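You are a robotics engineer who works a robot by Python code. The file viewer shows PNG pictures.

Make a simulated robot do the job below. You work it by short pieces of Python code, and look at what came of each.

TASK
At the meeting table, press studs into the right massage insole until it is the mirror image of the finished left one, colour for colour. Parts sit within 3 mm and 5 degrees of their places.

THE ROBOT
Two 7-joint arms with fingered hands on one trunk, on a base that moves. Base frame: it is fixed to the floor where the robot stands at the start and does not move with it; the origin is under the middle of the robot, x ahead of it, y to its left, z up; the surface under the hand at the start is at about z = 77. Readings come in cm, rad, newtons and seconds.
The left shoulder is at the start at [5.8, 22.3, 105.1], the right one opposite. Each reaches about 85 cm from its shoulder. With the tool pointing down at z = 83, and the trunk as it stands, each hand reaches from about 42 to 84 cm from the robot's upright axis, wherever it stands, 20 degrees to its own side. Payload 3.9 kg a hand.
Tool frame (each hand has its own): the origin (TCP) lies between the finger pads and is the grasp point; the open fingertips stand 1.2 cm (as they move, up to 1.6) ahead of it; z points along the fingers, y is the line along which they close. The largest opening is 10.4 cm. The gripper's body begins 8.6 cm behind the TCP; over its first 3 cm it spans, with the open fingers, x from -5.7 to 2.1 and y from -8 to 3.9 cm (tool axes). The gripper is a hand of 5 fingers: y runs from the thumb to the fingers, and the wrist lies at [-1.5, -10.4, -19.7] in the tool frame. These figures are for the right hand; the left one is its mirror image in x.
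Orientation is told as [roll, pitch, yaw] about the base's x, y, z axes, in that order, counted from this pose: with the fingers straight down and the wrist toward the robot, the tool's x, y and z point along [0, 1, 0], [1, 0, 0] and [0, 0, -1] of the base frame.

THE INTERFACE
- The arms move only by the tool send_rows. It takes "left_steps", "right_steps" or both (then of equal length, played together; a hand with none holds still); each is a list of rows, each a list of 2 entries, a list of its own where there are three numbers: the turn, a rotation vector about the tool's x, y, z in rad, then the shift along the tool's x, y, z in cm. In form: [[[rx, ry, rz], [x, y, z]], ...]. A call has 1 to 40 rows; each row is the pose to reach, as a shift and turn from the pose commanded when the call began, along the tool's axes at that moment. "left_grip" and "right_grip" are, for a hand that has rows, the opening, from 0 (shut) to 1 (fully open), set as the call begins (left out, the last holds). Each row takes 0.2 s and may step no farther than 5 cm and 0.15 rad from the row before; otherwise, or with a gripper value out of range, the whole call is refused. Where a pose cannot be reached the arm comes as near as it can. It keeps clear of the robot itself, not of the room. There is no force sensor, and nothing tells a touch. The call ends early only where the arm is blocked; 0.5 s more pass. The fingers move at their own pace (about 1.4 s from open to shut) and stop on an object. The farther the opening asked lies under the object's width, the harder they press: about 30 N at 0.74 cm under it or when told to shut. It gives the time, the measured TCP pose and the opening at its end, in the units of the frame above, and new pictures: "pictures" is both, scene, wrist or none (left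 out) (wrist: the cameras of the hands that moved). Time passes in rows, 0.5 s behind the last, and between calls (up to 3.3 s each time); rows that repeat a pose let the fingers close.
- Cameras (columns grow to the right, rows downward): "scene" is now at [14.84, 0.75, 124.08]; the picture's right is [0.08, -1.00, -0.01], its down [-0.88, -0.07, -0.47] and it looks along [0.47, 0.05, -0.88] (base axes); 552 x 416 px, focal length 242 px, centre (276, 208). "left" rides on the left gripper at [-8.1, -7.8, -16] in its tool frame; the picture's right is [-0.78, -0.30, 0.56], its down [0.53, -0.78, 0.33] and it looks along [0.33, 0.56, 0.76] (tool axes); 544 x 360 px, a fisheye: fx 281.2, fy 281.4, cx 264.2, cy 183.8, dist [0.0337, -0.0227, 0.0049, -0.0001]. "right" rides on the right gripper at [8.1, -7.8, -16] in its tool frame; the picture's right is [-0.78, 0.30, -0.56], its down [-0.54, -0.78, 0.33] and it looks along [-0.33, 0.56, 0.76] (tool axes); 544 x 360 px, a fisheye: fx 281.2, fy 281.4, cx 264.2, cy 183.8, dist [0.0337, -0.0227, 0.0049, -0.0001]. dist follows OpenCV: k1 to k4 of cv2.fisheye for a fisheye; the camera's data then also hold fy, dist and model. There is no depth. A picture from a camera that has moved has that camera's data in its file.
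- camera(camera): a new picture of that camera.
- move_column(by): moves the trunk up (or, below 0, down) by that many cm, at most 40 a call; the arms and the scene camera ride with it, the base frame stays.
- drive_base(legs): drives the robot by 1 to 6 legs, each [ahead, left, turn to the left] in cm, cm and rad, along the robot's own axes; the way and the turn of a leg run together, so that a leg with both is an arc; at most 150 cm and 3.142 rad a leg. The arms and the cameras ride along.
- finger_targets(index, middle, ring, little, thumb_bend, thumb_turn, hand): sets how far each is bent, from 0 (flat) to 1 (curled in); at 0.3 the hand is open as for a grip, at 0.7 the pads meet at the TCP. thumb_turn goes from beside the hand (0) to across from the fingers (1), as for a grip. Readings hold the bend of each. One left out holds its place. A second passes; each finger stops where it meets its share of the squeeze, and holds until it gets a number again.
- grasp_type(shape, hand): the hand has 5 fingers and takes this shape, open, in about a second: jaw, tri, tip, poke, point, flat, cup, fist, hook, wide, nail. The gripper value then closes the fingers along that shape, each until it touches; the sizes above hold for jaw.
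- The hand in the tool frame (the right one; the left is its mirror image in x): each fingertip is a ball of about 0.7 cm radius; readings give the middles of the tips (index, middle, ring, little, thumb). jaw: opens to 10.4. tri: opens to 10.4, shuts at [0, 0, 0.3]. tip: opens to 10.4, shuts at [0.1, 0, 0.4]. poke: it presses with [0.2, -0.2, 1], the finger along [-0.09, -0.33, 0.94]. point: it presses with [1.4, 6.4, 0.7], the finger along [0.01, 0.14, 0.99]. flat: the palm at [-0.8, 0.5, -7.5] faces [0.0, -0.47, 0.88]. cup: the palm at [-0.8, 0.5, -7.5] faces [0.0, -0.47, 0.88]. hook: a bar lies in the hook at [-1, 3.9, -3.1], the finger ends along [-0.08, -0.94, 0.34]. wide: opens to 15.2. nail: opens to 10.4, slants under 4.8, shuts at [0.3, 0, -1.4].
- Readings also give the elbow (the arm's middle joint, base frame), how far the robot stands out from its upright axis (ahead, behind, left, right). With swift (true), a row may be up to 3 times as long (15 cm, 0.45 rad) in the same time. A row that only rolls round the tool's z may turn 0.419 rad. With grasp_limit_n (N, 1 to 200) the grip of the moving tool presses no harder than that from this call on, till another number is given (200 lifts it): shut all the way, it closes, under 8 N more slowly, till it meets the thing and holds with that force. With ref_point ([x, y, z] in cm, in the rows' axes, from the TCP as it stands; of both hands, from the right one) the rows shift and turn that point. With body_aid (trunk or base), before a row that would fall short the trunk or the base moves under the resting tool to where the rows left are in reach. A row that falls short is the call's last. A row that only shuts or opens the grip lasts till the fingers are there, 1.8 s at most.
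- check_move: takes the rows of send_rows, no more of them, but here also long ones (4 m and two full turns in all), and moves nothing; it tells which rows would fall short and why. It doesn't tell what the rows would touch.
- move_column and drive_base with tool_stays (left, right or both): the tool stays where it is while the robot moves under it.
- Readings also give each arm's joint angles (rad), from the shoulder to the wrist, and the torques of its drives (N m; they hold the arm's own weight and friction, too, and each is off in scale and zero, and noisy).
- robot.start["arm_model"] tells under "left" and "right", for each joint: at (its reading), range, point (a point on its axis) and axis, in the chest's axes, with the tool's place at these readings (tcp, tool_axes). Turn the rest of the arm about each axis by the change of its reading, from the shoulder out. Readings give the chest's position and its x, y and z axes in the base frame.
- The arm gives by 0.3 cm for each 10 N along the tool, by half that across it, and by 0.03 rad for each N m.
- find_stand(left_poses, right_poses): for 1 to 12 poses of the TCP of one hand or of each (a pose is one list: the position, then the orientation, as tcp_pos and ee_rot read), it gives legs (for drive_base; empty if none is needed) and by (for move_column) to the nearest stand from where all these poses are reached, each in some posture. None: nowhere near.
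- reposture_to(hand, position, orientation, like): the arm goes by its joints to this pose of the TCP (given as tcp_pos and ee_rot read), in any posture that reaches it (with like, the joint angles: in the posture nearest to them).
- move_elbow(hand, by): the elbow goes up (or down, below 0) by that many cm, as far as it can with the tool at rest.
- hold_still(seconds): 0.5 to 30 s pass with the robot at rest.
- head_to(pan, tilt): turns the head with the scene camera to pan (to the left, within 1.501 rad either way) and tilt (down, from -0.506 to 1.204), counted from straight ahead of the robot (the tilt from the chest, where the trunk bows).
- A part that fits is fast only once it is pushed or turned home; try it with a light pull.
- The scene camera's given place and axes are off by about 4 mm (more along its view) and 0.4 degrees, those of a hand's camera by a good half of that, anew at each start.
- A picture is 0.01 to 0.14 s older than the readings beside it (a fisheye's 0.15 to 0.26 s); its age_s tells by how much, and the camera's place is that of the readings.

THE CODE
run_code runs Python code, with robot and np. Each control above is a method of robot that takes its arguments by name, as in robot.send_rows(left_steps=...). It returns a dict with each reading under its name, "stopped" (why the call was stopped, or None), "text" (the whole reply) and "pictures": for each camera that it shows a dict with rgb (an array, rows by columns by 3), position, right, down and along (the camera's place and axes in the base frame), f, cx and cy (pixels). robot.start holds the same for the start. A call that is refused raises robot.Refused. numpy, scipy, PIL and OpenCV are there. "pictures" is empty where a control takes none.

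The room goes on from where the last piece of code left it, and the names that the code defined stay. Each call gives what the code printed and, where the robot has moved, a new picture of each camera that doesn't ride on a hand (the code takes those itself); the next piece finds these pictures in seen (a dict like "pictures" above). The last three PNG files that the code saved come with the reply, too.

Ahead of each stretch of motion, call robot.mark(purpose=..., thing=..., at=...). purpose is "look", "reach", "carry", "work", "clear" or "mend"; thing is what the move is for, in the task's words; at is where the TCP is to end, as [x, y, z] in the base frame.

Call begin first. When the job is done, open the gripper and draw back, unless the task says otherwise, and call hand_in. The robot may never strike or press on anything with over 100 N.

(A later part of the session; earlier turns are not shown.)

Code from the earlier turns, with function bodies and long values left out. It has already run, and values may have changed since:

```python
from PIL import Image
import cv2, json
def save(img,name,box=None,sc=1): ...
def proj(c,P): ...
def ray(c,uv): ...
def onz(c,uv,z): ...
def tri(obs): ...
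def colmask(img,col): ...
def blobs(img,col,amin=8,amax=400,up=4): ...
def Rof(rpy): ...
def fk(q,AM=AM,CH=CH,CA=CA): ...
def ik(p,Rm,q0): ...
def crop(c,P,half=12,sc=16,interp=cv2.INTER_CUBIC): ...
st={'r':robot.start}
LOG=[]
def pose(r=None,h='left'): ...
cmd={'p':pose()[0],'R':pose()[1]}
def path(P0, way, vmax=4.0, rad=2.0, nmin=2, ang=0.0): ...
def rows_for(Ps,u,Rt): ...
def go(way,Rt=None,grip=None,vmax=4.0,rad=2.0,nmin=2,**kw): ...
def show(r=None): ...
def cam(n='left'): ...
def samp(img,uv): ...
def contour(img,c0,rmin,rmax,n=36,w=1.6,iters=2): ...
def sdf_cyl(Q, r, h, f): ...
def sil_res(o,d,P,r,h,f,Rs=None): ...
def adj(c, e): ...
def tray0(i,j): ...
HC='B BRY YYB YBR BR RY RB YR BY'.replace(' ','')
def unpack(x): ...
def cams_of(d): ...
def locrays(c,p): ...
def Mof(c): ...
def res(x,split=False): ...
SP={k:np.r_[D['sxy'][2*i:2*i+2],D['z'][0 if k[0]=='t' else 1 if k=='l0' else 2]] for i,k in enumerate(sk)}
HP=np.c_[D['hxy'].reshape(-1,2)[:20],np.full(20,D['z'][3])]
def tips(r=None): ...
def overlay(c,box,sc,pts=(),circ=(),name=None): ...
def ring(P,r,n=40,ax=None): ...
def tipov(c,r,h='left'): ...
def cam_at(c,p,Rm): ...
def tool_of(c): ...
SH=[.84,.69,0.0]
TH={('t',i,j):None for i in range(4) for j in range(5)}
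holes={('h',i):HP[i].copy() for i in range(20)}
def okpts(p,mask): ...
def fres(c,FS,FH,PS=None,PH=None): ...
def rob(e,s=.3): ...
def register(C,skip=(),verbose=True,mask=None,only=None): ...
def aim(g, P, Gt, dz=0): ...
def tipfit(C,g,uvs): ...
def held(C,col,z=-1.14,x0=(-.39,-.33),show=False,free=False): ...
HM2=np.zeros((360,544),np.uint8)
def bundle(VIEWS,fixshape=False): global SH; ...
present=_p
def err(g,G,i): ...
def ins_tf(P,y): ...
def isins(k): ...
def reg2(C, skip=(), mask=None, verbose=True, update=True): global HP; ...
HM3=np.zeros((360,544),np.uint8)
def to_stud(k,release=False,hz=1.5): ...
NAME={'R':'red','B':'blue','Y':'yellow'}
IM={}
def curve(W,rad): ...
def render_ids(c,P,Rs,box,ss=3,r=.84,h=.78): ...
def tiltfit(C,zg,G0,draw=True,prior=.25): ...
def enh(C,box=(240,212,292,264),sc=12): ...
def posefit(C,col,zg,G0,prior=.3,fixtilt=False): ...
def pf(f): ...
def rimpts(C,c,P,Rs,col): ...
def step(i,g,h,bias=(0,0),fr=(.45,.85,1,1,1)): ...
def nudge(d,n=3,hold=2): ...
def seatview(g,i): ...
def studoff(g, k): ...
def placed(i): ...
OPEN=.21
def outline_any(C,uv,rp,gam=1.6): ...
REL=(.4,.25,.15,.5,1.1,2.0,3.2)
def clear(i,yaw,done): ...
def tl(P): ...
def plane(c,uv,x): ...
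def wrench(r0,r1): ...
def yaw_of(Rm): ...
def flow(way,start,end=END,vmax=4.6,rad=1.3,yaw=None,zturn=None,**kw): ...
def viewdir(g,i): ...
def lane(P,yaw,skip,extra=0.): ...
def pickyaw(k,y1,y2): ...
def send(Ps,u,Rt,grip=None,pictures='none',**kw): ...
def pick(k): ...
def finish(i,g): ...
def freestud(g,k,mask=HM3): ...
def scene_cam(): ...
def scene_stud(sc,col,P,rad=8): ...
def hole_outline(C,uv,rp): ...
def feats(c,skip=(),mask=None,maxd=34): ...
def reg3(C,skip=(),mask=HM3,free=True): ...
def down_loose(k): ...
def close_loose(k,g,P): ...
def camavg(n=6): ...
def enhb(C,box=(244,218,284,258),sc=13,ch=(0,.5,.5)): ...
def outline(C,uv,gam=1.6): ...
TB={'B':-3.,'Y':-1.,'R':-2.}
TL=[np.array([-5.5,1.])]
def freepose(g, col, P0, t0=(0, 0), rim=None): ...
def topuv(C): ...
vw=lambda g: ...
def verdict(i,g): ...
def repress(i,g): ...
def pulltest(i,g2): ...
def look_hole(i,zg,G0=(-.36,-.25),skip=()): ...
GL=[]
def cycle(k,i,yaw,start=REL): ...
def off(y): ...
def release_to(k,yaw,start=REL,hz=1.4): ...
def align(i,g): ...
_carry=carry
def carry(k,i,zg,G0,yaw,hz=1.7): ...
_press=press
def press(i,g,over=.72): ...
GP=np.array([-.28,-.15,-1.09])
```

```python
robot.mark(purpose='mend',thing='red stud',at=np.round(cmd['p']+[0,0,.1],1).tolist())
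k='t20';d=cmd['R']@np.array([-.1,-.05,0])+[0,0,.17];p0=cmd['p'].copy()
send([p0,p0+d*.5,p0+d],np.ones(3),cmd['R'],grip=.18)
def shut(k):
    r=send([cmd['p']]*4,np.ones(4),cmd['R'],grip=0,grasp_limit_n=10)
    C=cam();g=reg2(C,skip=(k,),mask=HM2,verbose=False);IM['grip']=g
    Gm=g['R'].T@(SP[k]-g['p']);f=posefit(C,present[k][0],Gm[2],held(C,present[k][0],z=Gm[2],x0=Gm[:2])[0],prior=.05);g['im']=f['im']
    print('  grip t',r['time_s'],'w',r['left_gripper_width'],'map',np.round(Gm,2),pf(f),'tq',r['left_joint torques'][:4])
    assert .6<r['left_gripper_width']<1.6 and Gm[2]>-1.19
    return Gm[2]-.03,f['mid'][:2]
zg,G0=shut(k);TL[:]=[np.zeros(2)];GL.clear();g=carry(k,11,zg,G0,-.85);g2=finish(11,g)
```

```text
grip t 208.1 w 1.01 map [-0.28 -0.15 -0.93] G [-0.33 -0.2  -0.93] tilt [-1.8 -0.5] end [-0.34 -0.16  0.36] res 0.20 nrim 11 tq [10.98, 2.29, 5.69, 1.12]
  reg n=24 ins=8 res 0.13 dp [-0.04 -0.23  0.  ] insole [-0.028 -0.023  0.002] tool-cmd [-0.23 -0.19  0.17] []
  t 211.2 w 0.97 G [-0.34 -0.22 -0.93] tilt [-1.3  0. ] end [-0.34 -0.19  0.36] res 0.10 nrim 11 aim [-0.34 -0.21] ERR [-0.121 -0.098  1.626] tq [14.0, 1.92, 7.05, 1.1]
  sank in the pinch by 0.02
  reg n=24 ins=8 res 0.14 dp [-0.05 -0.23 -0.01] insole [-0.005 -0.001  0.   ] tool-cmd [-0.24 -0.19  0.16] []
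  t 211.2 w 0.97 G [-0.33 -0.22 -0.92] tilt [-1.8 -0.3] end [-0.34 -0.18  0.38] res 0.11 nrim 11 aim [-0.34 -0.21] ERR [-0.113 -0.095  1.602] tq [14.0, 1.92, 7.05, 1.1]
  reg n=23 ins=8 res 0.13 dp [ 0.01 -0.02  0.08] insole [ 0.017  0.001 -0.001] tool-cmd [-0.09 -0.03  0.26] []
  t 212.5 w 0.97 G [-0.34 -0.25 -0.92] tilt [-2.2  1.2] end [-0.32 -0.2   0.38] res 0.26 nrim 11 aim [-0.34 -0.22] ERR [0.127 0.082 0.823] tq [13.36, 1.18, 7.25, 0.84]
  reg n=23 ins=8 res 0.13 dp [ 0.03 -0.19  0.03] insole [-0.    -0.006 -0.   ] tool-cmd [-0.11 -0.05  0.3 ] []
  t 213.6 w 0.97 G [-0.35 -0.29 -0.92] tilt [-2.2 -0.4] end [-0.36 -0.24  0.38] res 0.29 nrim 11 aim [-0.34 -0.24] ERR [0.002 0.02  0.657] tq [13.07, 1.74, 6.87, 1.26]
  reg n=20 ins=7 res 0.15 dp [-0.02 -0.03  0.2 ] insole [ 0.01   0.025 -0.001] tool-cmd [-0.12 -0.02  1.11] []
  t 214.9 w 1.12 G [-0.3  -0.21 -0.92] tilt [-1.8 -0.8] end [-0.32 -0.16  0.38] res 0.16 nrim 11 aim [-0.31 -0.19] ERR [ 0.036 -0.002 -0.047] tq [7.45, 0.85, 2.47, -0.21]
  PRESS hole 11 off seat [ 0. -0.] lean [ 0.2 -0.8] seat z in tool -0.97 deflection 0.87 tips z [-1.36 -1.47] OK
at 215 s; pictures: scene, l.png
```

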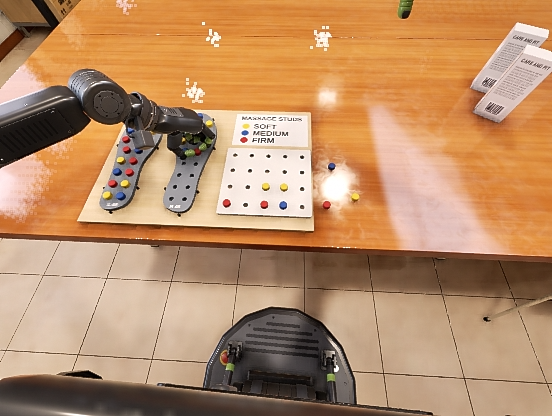

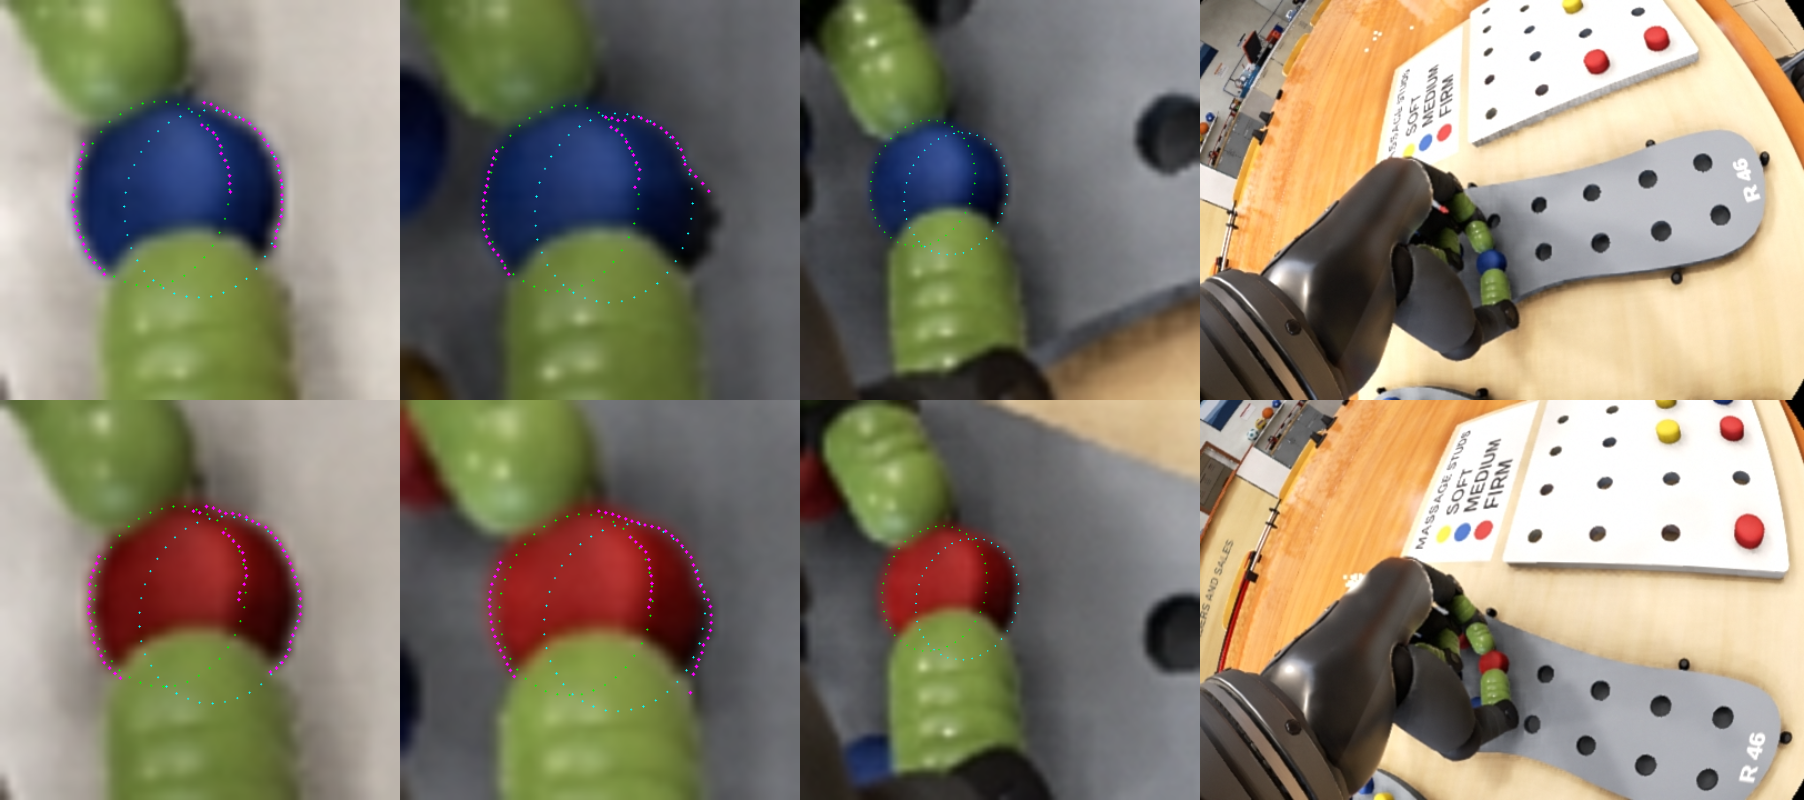

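```python
def align(i,g):
    assert np.linalg.norm(g['e'][:2])<.5 and np.abs(np.mean(TL,0)).max()<11
    g['e']=g['e']-(g['p']-cmd['p']-off(yaw_of(cmd['R'])))*[.85,.85,.6]   # the sway after a long move dies away by itself
    step(i,g,.7,fr=(.4,.8,.97,1,1,1));g=look_hole(i,g['G'][2],g['G'][:2])
    if np.linalg.norm(g['e'][:2])>.11:
        g['e']=g['e']*[.7,.7,1];step(i,g,.62,fr=(.7,1,1,1,1));g=look_hole(i,g['G'][2],g['G'][:2])
    return g
def down_loose(k):
    g=reg3(cam(),skip=(k,));P=freestud(g,k);print('  stud moved on the map by',np.round(P-SP[k],2));ims=[freestud.im];Rn=cmd['R']
    assert np.linalg.norm(P-SP[k])<.4
    tg=aim(g,P,GP)+.6*(g['p']-cmd['p']-off(yaw_of(Rn)))+.4*(SP[k]-P);p0=cmd['p'];assert np.linalg.norm((tg-p0)[:2])<.6
    send([p0+(tg-p0)*[a,a,b] for a,b in((.7,.3),(1,.72),(1,.95),(1,1),(1,1),(1,1))],np.ones(6),Rn)
    g=reg3(cam(),skip=(k,));P=freestud(g,k);ims.append(freestud.im);Gm=g['R'].T@(P-g['p']);print('  stud in tool',np.round(Gm,2),np.round(P-SP[k],2))
    Image.fromarray(np.hstack(ims)).save('l.png');save(g['C']['rgb'],'a.png',None,1.5)
    return g,P,Gm
sc=scene_cam()
for k in ('l1','l2','l3'): print(k,np.round(scene_stud(sc,present[k][0],SP[k])-SP[k],2))
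GP=np.array([-.3,-.16,-1.1]);print(pickyaw('l2',-.85,-1.25))
release_to('l2',-.95);g,P,Gm=down_loose('l2')
```

```text
l1 [-0.12 -0.02  0.  ]
l2 [-0.1  -0.04  0.  ]
l3 [ 0.44 -0.12  0.  ]
-1.0599999999999996
  reg3 [('l3', 0.16), (('t', 1, 3), 0.19)] dp [ 0.09 -0.    0.03] dr [-0.001 -0.     0.   ] tool-cmd [ 0.05 -0.06  0.28]
  stud moved on the map by [-0.02 -0.05  0.  ]
  reg3 [('l3', 1.09), (('t', 1, 3), 0.36)] dp [ 0.2   0.05 -0.06] dr [ 0.005 -0.005 -0.001] tool-cmd [ 0.1  -0.14  0.67]
  stud in tool [-0.35 -0.37 -0.68] [-0.02  0.04  0.  ]
at 220 s; pictures: scene, l.png, a.png
```

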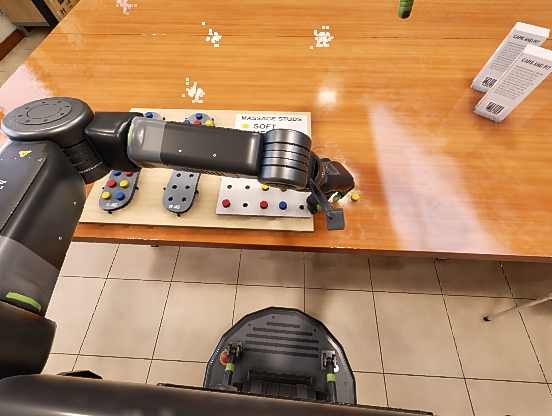

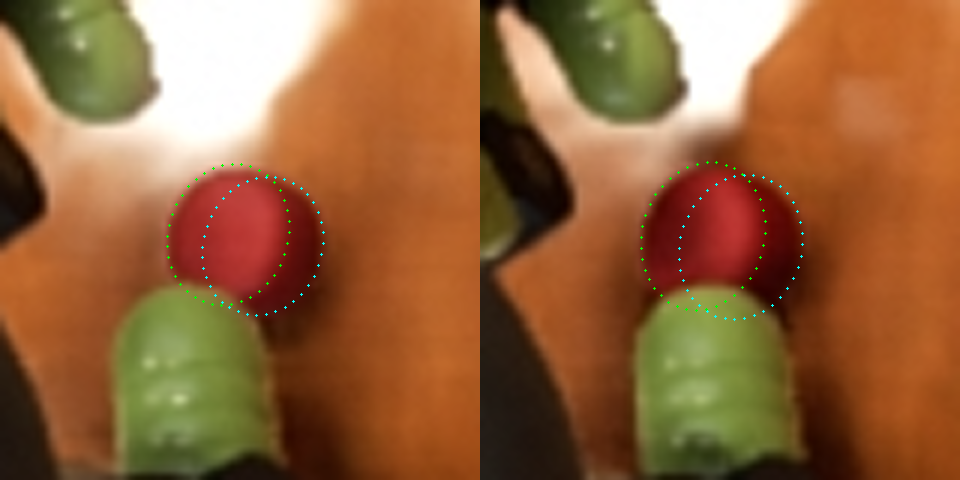

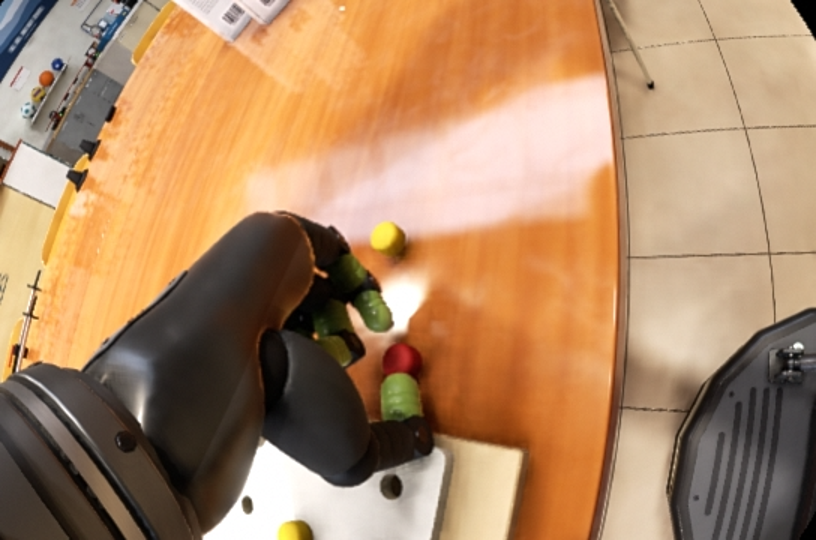

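```python
print(LOG[-2][1]['left_joint torques'],LOG[-1][1]['left_joint torques'])
robot.mark(purpose='mend',thing='red stud',at=np.round(SP['l2']-Rof([0,0,-.4])@GP,1).tolist())
Rn=Rof([0,0,-.4]);tg=SP['l2']-Rn@GP+[0,0,1.3]-np.array([0.02,-.02,.25]);p0=cmd['p'].copy();top=tg+[0,0,.35]
Ps=[p0+[0,0,.7],p0+[0,0,1.4]]+[p0+[0,0,1.4]+(top-p0-[0,0,1.4])*a for a in(.3,.65,1)]+[tg+[0,0,z] for z in(.2,.05,0,0,0)]
send(Ps,[0,0,.2,.46,.72,.93,1,1,1,1],Rn)
_off=off
def off(y): return _off(y)+([.17,-.03,0] if cmd['p'][1]<-5 and cmd['p'][0]<48 else [0,0,0])
def down_loose(k):
    g=reg3(cam(),skip=(k,));P=freestud(g,k);print('  stud moved on the map by',np.round(P-SP[k],2));ims=[freestud.im];Rn=cmd['R']
    assert np.linalg.norm(P-SP[k])<.4
    tg=aim(g,P,GP);p0=cmd['p'];assert np.linalg.norm((tg-p0)[:2])<.6
    send([p0+(tg-p0)*[a,a,b] for a,b in((.7,.3),(1,.72),(1,.95),(1,1),(1,1),(1,1))],np.ones(6),Rn)
    g=reg3(cam(),skip=(k,));P=freestud(g,k);ims.append(freestud.im);Gm=g['R'].T@(P-g['p']);print('  stud in tool',np.round(Gm,2),np.round(P-SP[k],2),st['r']['left_joint torques'])
    Image.fromarray(np.hstack(ims)).save('l.png');save(g['C']['rgb'],'a.png',None,1.5)
    return g,P,Gm
OFF=np.array([0.02,-.02,.24])
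g,P,Gm=down_loose('l2')
```

```text
[14.5, -0.63, 6.88, 1.48, -0.51, 0.37, -0.02] [10.75, -0.55, 1.81, 0.16, 0.02, -0.23, -0.16]
  reg3 [('t33', 0.1), ('l3', 0.17)] dp [0.05 0.08 0.25] dr [ 0.  0. -0.] tool-cmd [-0.06 -0.02  0.17]
  stud moved on the map by [-0.05 -0.01  0.  ]
  reg3 [('t33', 0.08), ('l3', 0.2)] dp [ 0.05  0.03 -0.  ] dr [-0.     0.     0.001] tool-cmd [-0.06  0.1   0.26]
  stud in tool [-0.43 -0.11 -1.  ] [-0.06 -0.03  0.  ] [14.38, -0.24, 6.37, 1.92, -0.63, 0.07, -0.07]
at 225 s; pictures: scene, l.png, a.png
```

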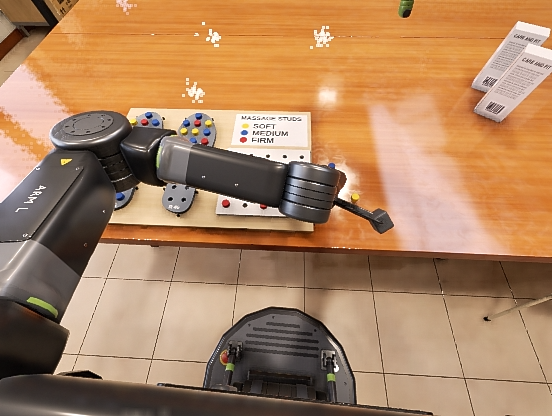

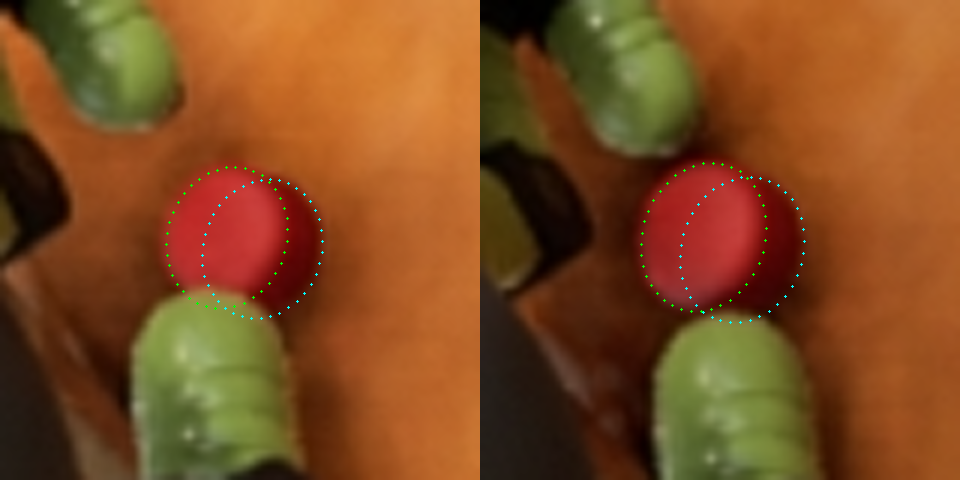

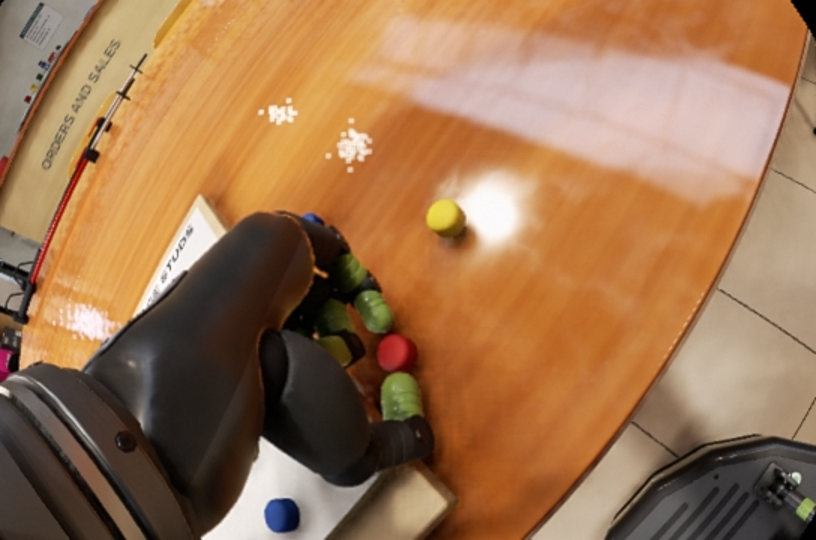

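```python
def close_loose(k,g,P,N=7):
    d=aim(g,P,GP)-cmd['p'];assert np.abs(d).max()<.3
    d=np.r_[d[:2]*.7 if np.linalg.norm(d[:2])>.08 else [0,0],d[2]*.6 if abs(d[2])>.05 else 0]
    r=send([cmd['p']+d]*6,np.ones(6),cmd['R'],grip=0,grasp_limit_n=N)
    return look_loose(k,P)
def look_loose(k,P):
    r=st['r'];C=camavg(3);g=reg3(C,skip=(k,),mask=HM2);IM['grip']=g;col=present[k][0]
    Gm=g['R'].T@(P-g['p']);G0=held(C,col,z=Gm[2],x0=Gm[:2])[0];f=posefit(C,col,Gm[2],G0,prior=.3);g['im']=f['im'];g['f']=f
    print('  grip t',r['time_s'],'w',r['left_gripper_width'],'map',np.round(Gm,2),pf(f),'tq',r['left_joint torques'][:4])
    Image.fromarray(np.hstack([f['im'],overlay(g['c'],(240,212,292,264),10)])).save('l.png')
    assert .6<r['left_gripper_width']<1.6
    return Gm[2]-.03,f['mid'][:2]
zg,G0=close_loose('l2',g,P)
```

```text
reg3 [('t33', 0.16), ('l3', 0.23)] dp [-0.04  0.03 -0.01] dr [ 0.    -0.     0.001] tool-cmd [-0.17  0.03  0.31]
  grip t 226.2 w 1.05 map [-0.24 -0.08 -1.02] G [-0.42 -0.22 -1.02] tilt [-1.4 -0.2] end [-0.42 -0.19  0.28] res 0.19 nrim 12 tq [14.58, -0.2, 5.66, 1.76]
at 226 s; pictures: scene, l.png
```

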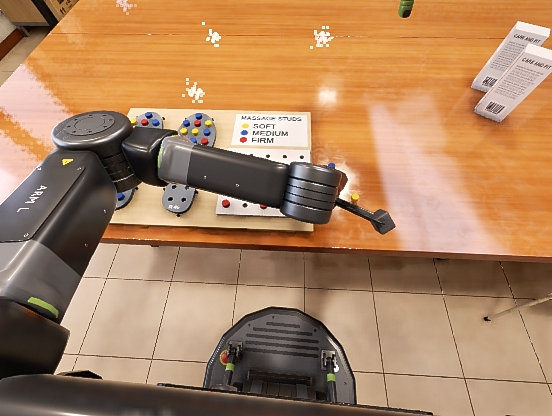

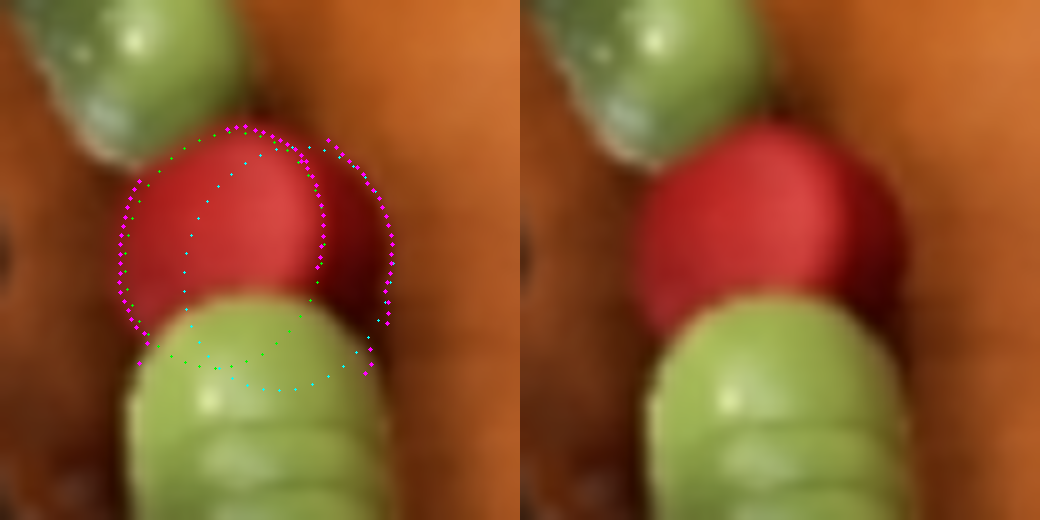

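```python
off=_off;OFF=np.array([-.11,0,.24]);SHEET=[]
TL[:]=[IM['grip']['f']['tl']-[TB['R'],0]];GL.clear();print(lane(HP[12],-1.22,None))
g=carry('l2',12,zg,G0,-1.22);g2=finish(12,g)
```

```text
0.7682735534313322
  reg n=20 ins=7 res 0.15 dp [-0.01  0.14 -0.13] insole [ 0.001 -0.001 -0.001] tool-cmd [-0.08 -0.06  0.22] []
  t 231.1 w 0.98 G [-0.48 -0.28 -1.02] tilt [-3.8 -2.7] end [-0.54 -0.19  0.28] res 0.12 nrim 12 aim [-0.51 -0.25] ERR [-0.074  0.066  1.675] tq [13.4, 1.8, 7.1, 1.34]
  sank in the pinch by 0.09
  reg n=20 ins=7 res 0.16 dp [-0.01  0.14 -0.14] insole [ 0.001 -0.003 -0.   ] tool-cmd [-0.08 -0.06  0.21] []
  t 231.1 w 0.98 G [-0.43 -0.21 -0.92] tilt [-2.2 -2.9] end [-0.5  -0.16  0.37] res 0.13 nrim 12 aim [-0.46 -0.2 ] ERR [-0.01   0.03   1.576] tq [13.4, 1.8, 7.1, 1.34]
  reg n=20 ins=6 res 0.13 dp [-0.13 -0.17  0.06] insole [0.012 0.011 0.   ] tool-cmd [-0.11 -0.17  0.22] []
  t 232.3 w 0.98 G [-0.47 -0.32 -0.92] tilt [-6.6 -0.6] end [-0.49 -0.17  0.37] res 0.24 nrim 13 aim [-0.47 -0.23] ERR [-0.044 -0.035  0.695] tq [13.1, 3.08, 6.97, 0.9]
  reg n=18 ins=6 res 0.19 dp [-0.01 -0.13  0.43] insole [ 0.004 -0.017 -0.   ] tool-cmd [-0.05 -0.09  1.18] []
  t 233.7 w 1.14 G [-0.33 -0.37 -0.9 ] tilt [-17.3 -11.2] end [-0.58  0.02  0.32] res 0.34 nrim 15 aim [-0.4  -0.25] ERR [0.111 0.139 0.106] tq [8.49, 1.54, 3.12, 0.78]
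  PRESS hole 12 off seat [0.18 0.11] lean [-15.3 -11.2] seat z in tool -0.82 deflection 0.94 tips z [-1.29 -1.6 ] MISSED
Traceback (most recent call last):
  File "code86", line 4, in <module>
    g=carry('l2',12,zg,G0,-1.22);g2=finish(12,g)
                                    ~~~~~~^^^^^^
  File "code54", line 60, in finish
    assert g2['ok'];placed(i);return g2
           ~~^^^^^^
AssertionError
at 234 s; pictures: scene, l.png
```

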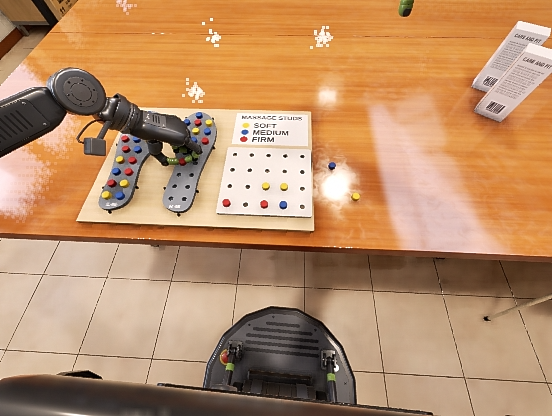

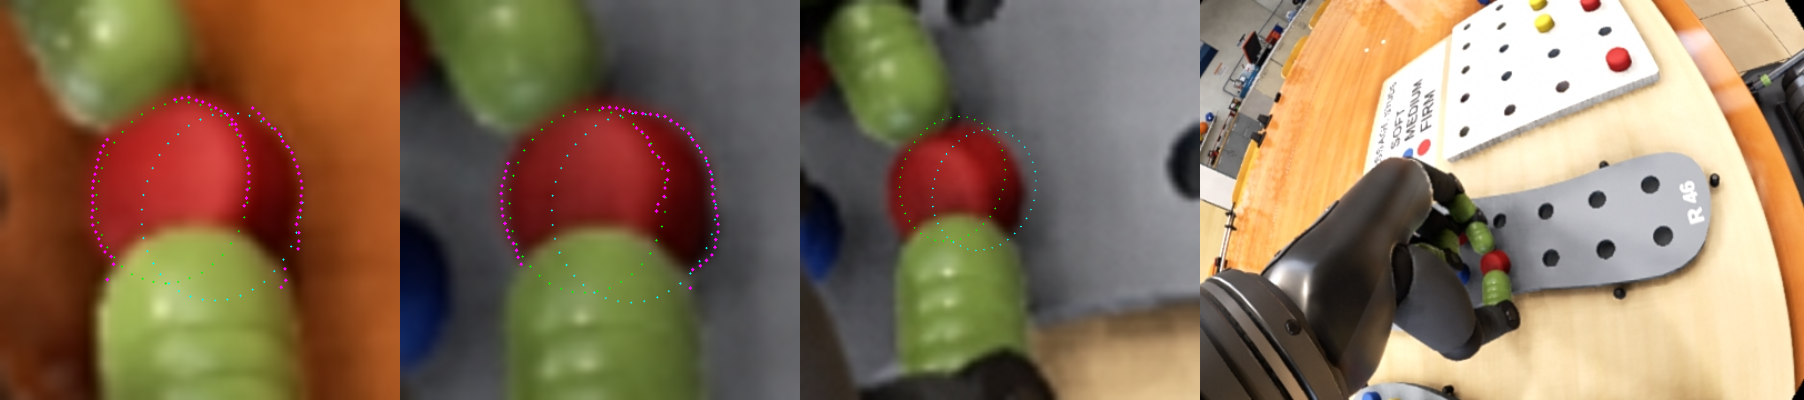

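```python
i=12;robot.mark(purpose='mend',thing='red stud',at=np.round(cmd['p']+[0,0,1.1],1).tolist())
Cp=camavg(3);gp=reg2(Cp,mask=HM2,skip=(('h',i),));Hp=gp['R'].T@(HP[i]-gp['p']);print('mouth',np.round(Hp,2))
for z in (-.95,-1.1,-1.25):
    f=posefit(Cp,'R',z,(-.4,-.3),prior=1.);print(pf(f),'end centre',np.round(f['end']-Hp,2))
a=f['im']
nudge([0,0,1.1],3,3);show()
Ca=camavg(4);g=reg2(Ca,mask=HM2,skip=(('h',i),));Hh=g['R'].T@(HP[i]-g['p']);print('hole mouth in tool',np.round(Hh,2),st['r']['left_joint torques'])
for z in (-.9,-1.0,-1.1):
    f=posefit(Ca,'R',z,(-.4,-.3),prior=1.);print(pf(f),'end centre',np.round(f['end']-Hh,2))
def vw(g,i): return overlay(g['c'],(244,218,284,258),13,[(ring(HP[i]+[0,0,SH[1]],.82),(0,255,0)),(ring(HP[i],.84),(255,255,255))])
Image.fromarray(np.vstack([np.hstack([a,vw(gp,i),enhb(Cp,ch=(.5,.25,.25))]),np.hstack([f['im'],vw(g,i),enhb(Ca,ch=(.5,.25,.25))])])).save('l.png')
```

```text
reg n=18 ins=6 res 0.17 dp [-0.01 -0.13  0.44] insole [ 0.004 -0.004 -0.   ] tool-cmd [-0.05 -0.09  1.19] []
mouth [-0.56 -0.16 -0.03]
G [-0.34 -0.38 -0.92] tilt [-18.2 -11.1] end [-0.59  0.02  0.29] res 0.32 nrim 16 end centre [-0.03  0.18  0.32]
G [-0.42 -0.46 -1.07] tilt [-18.4 -11. ] end [-0.66 -0.05  0.14] res 0.21 nrim 16 end centre [-0.11  0.1   0.17]
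G [-0.49 -0.53 -1.22] tilt [-17.9 -11.4] end [-0.74 -0.13 -0.01] res 0.14 nrim 16 end centre [-0.19  0.02  0.02]
t 235.0 cmd [49.9  26.26 78.91] pos [49.74, 26.24, 78.88] rot [-0.004, 0.004, -1.217] w 1.01 tips [-0.3, 1.2, -1.29] [-0.29, -1.37, -1.5] chest [2.09, 0.11, 105.5]
  reg n=18 ins=6 res 0.20 dp [-0.03 -0.07  0.03] insole [ 0.03  -0.103  0.005] tool-cmd [-0.17 -0.12  0.16] [(('h', 14), 0.5), (('h', 15), 1.53), (('h', 16), 0.56), (('h', 17), 1.07), (('h', 18), 1.08), (('h', 19), 0.91)]
hole mouth in tool [-0.45 -0.02  0.04] [13.12, 2.06, 7.21, 1.1, 0.63, 0.57, -0.08]
G [-0.41 -0.15 -0.9 ] tilt [-2.7 -1.8] end [-0.45 -0.09  0.4 ] res 0.29 nrim 13 end centre [-0.   -0.07  0.36]
G [-0.46 -0.2  -1.  ] tilt [-3.1 -2.1] end [-0.5  -0.13  0.3 ] res 0.22 nrim 13 end centre [-0.06 -0.11  0.26]
G [-0.51 -0.25 -1.1 ] tilt [-3.3 -2.3] end [-0.56 -0.18  0.2 ] res 0.17 nrim 13 end centre [-0.11 -0.16  0.16]
at 235 s; pictures: scene, l.png
```

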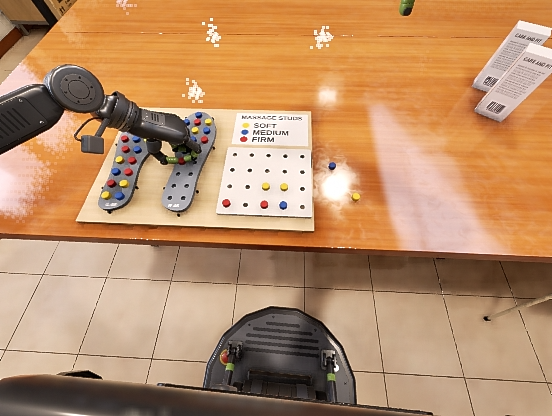

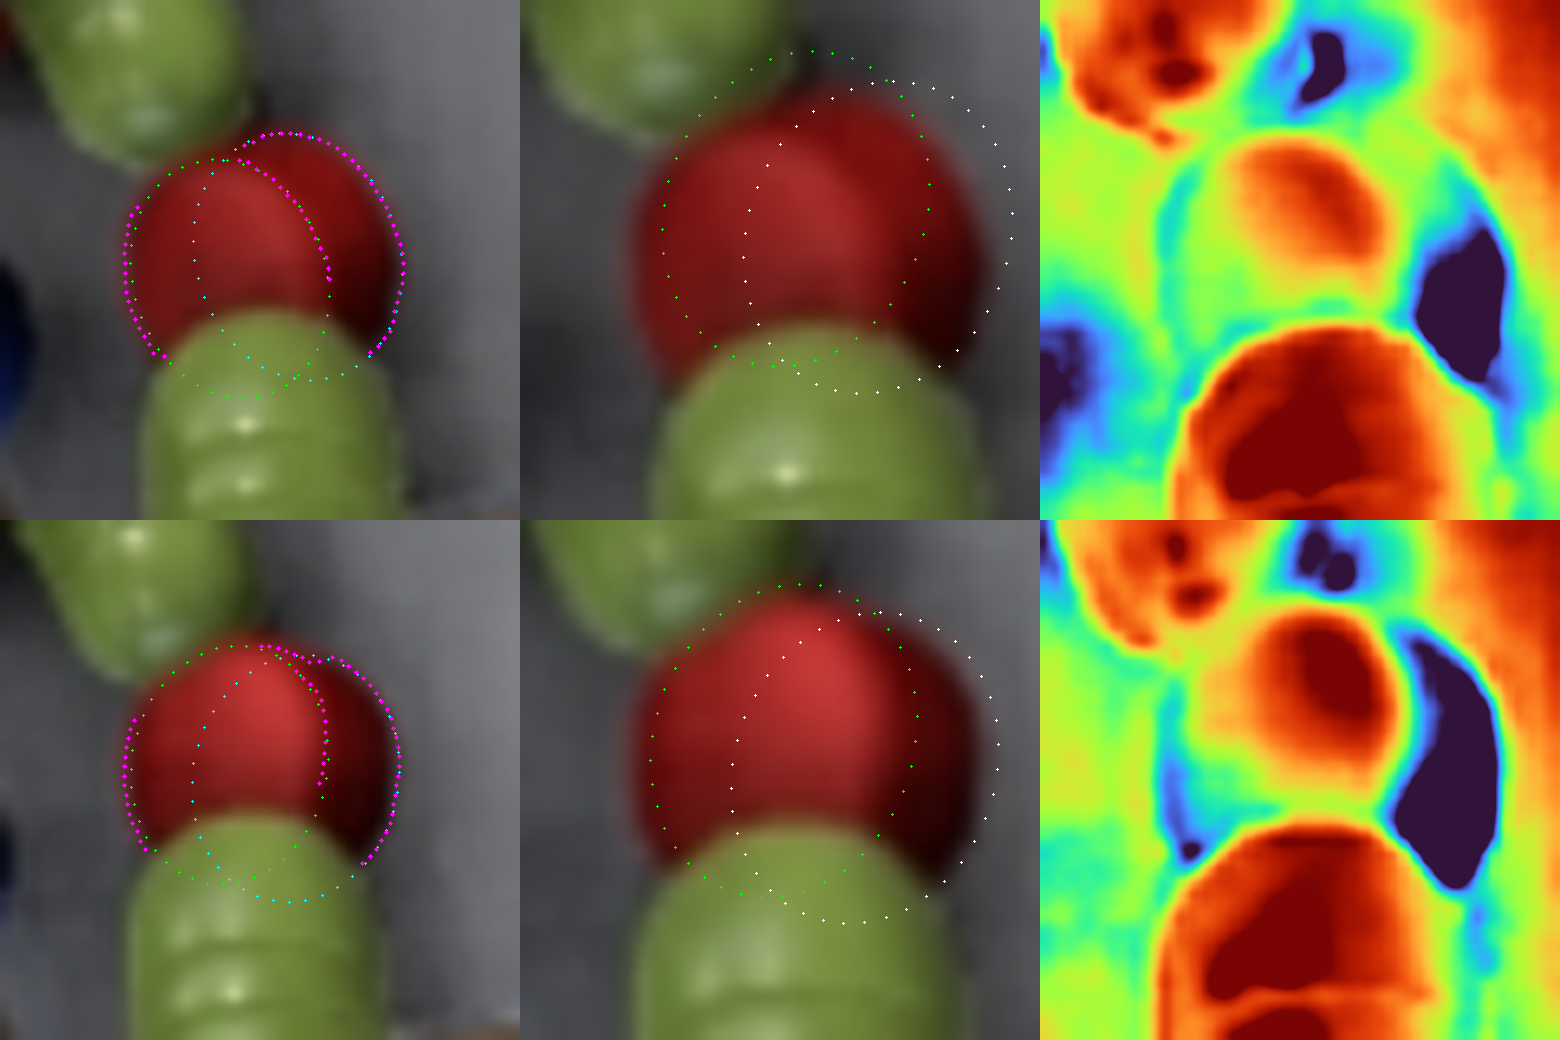

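```python
robot.mark(purpose='work',thing='red stud',at=np.round(cmd['p']+[0,0,-1.05],1).tolist())
nudge([0,0,-1.05],4,2);g['G']=np.array([-.43,-.17,-.95]);g2=verdict(12,g)
Image.fromarray(np.hstack([vw(g2,12),enhb(g2['C'],ch=(.5,.25,.25)),cv2.resize(g2['C']['rgb'],(786,520))])).save('l.png')
```

```text
reg n=18 ins=6 res 0.15 dp [ 0.02 -0.05  0.14] insole [-0.026  0.097 -0.002] tool-cmd [-0.08 -0.12  0.86] []
  t 236.3 w 1.12 G [-0.43 -0.14 -0.95] tilt [-2.  -0.9] end [-0.45 -0.1   0.35] res 0.27 nrim 12 aim [-0.44 -0.13] ERR [ 0.079 -0.003 -0.135] tq [8.27, 0.2, 3.05, 0.2]
  PRESS hole 12 off seat [-0.01  0.03] lean [ 0.  -0.9] seat z in tool -1.09 deflection 0.62 tips z [-1.33 -1.62] OK
at 236 s; pictures: scene, l.png
```

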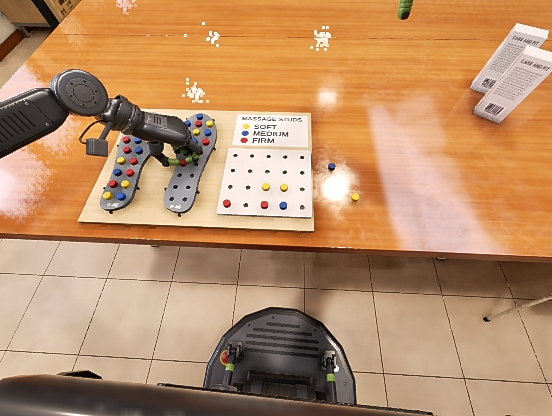

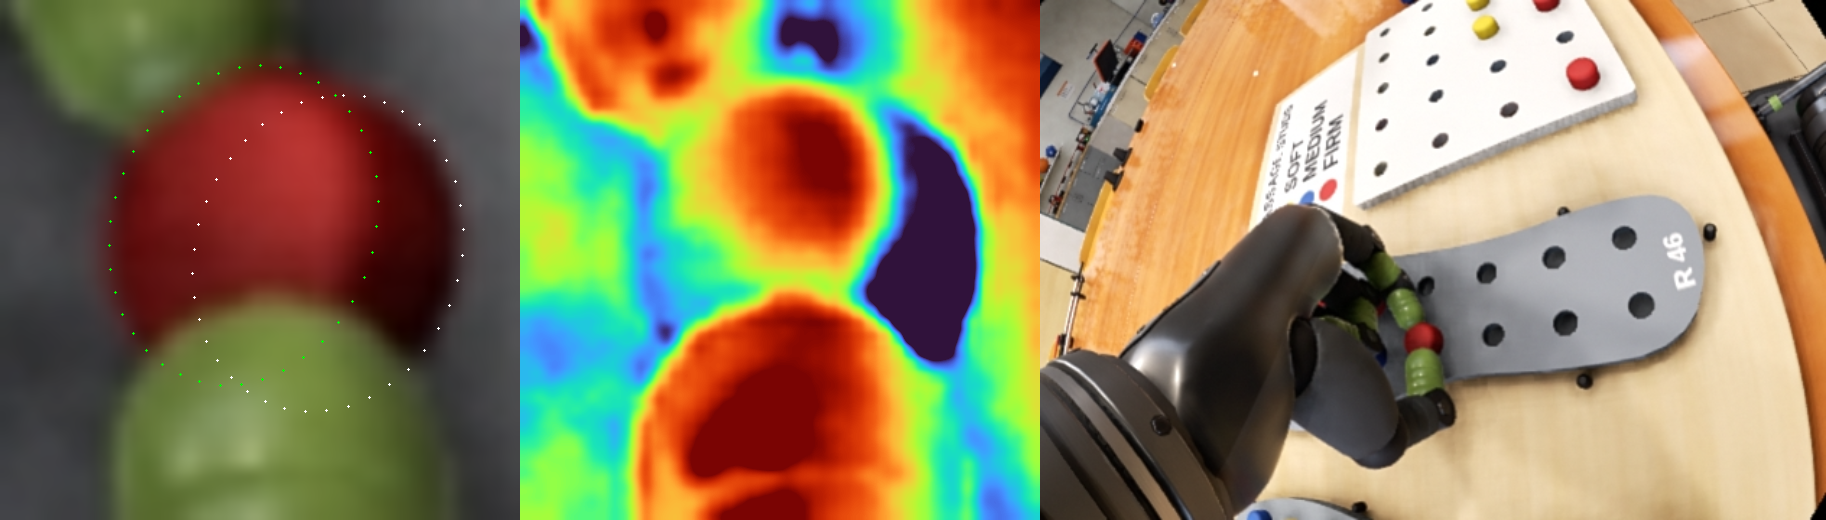

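```python
placed(12);GP=np.array([-.3,-.15,-1.05])
def pick(k):
    Rn=cmd['R'];g=reg2(cam(),skip=(k,),mask=HM3);sway=(g['p']-cmd['p']-off(yaw_of(Rn)))
    d=aim(g,SP[k],GP)-cmd['p']+.5*sway;print('  down: left to go',np.round(d,2),'sway',np.round(sway,2))
    assert np.abs(d).max()<.35 and g['res']<.3
    d=np.where(np.abs(d)>.07,d*.8,0);cmd_p=cmd['p']+d
    r=send([cmd_p]*4,np.ones(4),Rn,grip=0,grasp_limit_n=10)
    C=cam();g=reg2(C,skip=(k,),mask=HM2,verbose=False);IM['grip']=g
    Gm=g['R'].T@(SP[k]-g['p']);f=posefit(C,present[k][0],Gm[2],held(C,present[k][0],z=Gm[2],x0=Gm[:2])[0],prior=.05);g['im']=f['im']
    print('  grip t',r['time_s'],'w',r['left_gripper_width'],'map',np.round(Gm,2),pf(f),'tq',r['left_joint torques'][:4])
    assert .6<r['left_gripper_width']<1.6 and -.85>Gm[2]>-1.19
    return Gm[2]-.03,f['mid'][:2]
def cycle(k,i,yaw,start=REL):
    yp=pickyaw(k,yaw_of(cmd['R']),yaw);print('==',k,'->',i,HC[i],'pick yaw %.2f'%yp,'lane at hole %.2f'%lane(HP[i],yaw,None))
    assert present[k][0]==HC[i] and lane(HP[i],yaw,None)>.1
    Rn=Rof([0,0,yp]);tg=SP[k]-Rn@GP-off(yp);p0=cmd['p'].copy();zc=81.8
    robot.mark(purpose='reach',thing=NAME[present[k][0]]+' stud',at=np.round(SP[k]-Rn@GP,1).tolist())
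    flow([[*p0[:2],zc],[*tg[:2],zc],tg],start=start,end=(.002,.01,.05,.2,.45,.7,1.0,1.5,2.4,3.6),yaw=yp,grip=OPEN,zturn=80.1)
    zg,G0=pick(k);TL[:]=[np.zeros(2)];GL.clear();g=carry(k,i,zg,G0,yaw);return finish(i,g)
SHEET=[];g2=cycle('t22',13,-.65);g2=cycle('t30',14,-1.25)
```

```text
== t22 -> 13 Y pick yaw -0.94 lane at hole 0.58
  reg n=10 ins=0 res 0.16 dp [0.06 0.07 0.16] insole [0. 0. 0.] tool-cmd [-0.06 -0.17  0.31] []
  down: left to go [-0.03  0.05 -0.04] sway [ 0.06 -0.1   0.07]
  grip t 241.8 w 1.18 map [-0.2  -0.3  -0.93] G [-0.17 -0.2  -0.93] tilt [-1.5 -1.6] end [-0.21 -0.17  0.37] res 0.25 nrim 9 tq [13.69, 1.32, 6.11, 1.0]
  reg n=20 ins=4 res 0.12 dp [ 0.11  0.03 -0.03] insole [ 0.003 -0.009  0.001] tool-cmd [-0.15 -0.09  0.39] []
  t 245.2 w 1.15 G [-0.19 -0.19 -0.93] tilt [-1.1 -1. ] end [-0.21 -0.17  0.37] res 0.13 nrim 6 aim [-0.2  -0.19] ERR [-0.04  -0.074  1.849] tq [11.94, 1.29, 6.91, 0.79]
  sank in the pinch by 0.01
  reg n=20 ins=4 res 0.14 dp [-0.08  0.04  0.01] insole [0.006 0.    0.   ] tool-cmd [-0.18 -0.09  0.32] []
  t 246.5 w 1.07 G [-0.21 -0.26 -0.93] tilt [-2.7 -2. ] end [-0.25 -0.2   0.37] res 0.12 nrim 6 aim [-0.21 -0.22] ERR [-0.085 -0.052  0.716] tq [11.69, 1.86, 6.91, 0.94]
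  reg n=20 ins=4 res 0.12 dp [-0.05 -0.04  0.02] insole [ 0.007 -0.001  0.001] tool-cmd [-0.13 -0.12  0.94] []
  t 248.0 w 1.34 G [-0.11 -0.14 -0.93] tilt [-1.5  0. ] end [-0.11 -0.11  0.37] res 0.22 nrim 8 aim [-0.11 -0.13] ERR [ 0.157  0.007 -0.211] tq [7.53, -0.05, 2.91, 0.5]
  PRESS hole 13 off seat [ 0.01 -0.02] lean [-0.5  0. ] seat z in tool -1.14 deflection 0.70 tips z [-1.48 -1.48] OK
== t30 -> 14 R pick yaw -0.96 lane at hole 0.81
  reg n=11 ins=1 res 0.14 dp [ 0.05 -0.09  0.19] insole [-0.014 -0.002 -0.   ] tool-cmd [-0.08 -0.24  0.29] []
  down: left to go [-0.01  0.08 -0.02] sway [ 0.03 -0.17  0.05]
  grip t 253.3 w 1.22 map [-0.32 -0.24 -1.  ] G [-0.15 -0.08 -1.  ] tilt [-1.7 -2.7] end [-0.21 -0.04  0.29] res 0.24 nrim 11 tq [10.84, 2.09, 6.1, 1.33]
  reg n=16 ins=5 res 0.13 dp [-0.02 -0.15  0.04] insole [-0.002  0.001 -0.002] tool-cmd [-0.1  -0.27  0.28] []
  t 256.2 w 1.21 G [-0.16 -0.11 -1.  ] tilt [-2.8 -2.4] end [-0.22 -0.04  0.29] res 0.17 nrim 11 aim [-0.18 -0.09] ERR [-0.017 -0.133  1.741] tq [11.14, 2.97, 6.86, 1.03]
  sank in the pinch by 0.02
  reg n=16 ins=5 res 0.13 dp [-0.02 -0.15  0.04] insole [ 0.002 -0.005 -0.001] tool-cmd [-0.1  -0.26  0.28] []
  t 256.2 w 1.21 G [-0.15 -0.09 -0.98] tilt [-1.9 -3. ] end [-0.22 -0.04  0.31] res 0.19 nrim 11 aim [-0.17 -0.07] ERR [-0.007 -0.139  1.722] tq [11.14, 2.97, 6.86, 1.03]
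  reg n=15 ins=4 res 0.16 dp [-0.01 -0.15  0.13] insole [-0.013  0.005 -0.001] tool-cmd [-0.19 -0.23  0.25] []
  t 257.5 w 1.21 G [-0.16 -0.14 -0.98] tilt [-4.  -1.7] end [-0.2  -0.05  0.31] res 0.24 nrim 11 aim [-0.18 -0.1 ] ERR [-0.09  -0.073  0.692] tq [11.89, 2.39, 6.96, 1.11]
  reg n=15 ins=4 res 0.18 dp [ 0.02 -0.11  0.12] insole [ 0.017 -0.011 -0.   ] tool-cmd [-0.12 -0.22  0.26] []
  t 258.6 w 1.21 G [-0.15 -0.15 -0.98] tilt [-4.6 -2.6] end [-0.21 -0.04  0.31] res 0.23 nrim 11 aim [-0.18 -0.1 ] ERR [0.025 0.009 0.632] tq [11.88, 2.49, 6.97, 1.03]
  reg n=16 ins=4 res 0.15 dp [-0.04 -0.2   0.11] insole [-0.013 -0.008  0.   ] tool-cmd [-0.06 -0.24  0.75] []
  t 260.3 w 1.36 G [-0.09 -0.01 -0.98] tilt [-1.2  1.5] end [-0.06  0.01  0.32] res 0.40 nrim 10 aim [-0.08 -0.01] ERR [ 0.191 -0.074 -0.302] tq [9.02, 1.73, 3.96, 0.41]
  PRESS hole 14 off seat [-0.01  0.02] lean [0.8 1.5] seat z in tool -1.29 deflection 0.51 tips z [-1.43 -1.63] MISSED
Traceback (most recent call last):
  File "code89", line 21, in <module>
    SHEET=[];g2=cycle('t22',13,-.65);g2=cycle('t30',14,-1.25)
                                        ~~~~~^^^^^^^^^^^^^^^^
  File "code89", line 20, in cycle
    zg,G0=pick(k);TL[:]=[np.zeros(2)];GL.clear();g=carry(k,i,zg,G0,yaw);return finish(i,g)
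                                                                               ~~~~~~^^^^^
  File "code54", line 60, in finish
    assert g2['ok'];placed(i);return g2
           ~~^^^^^^
AssertionError
at 260 s; pictures: scene, l.png
```

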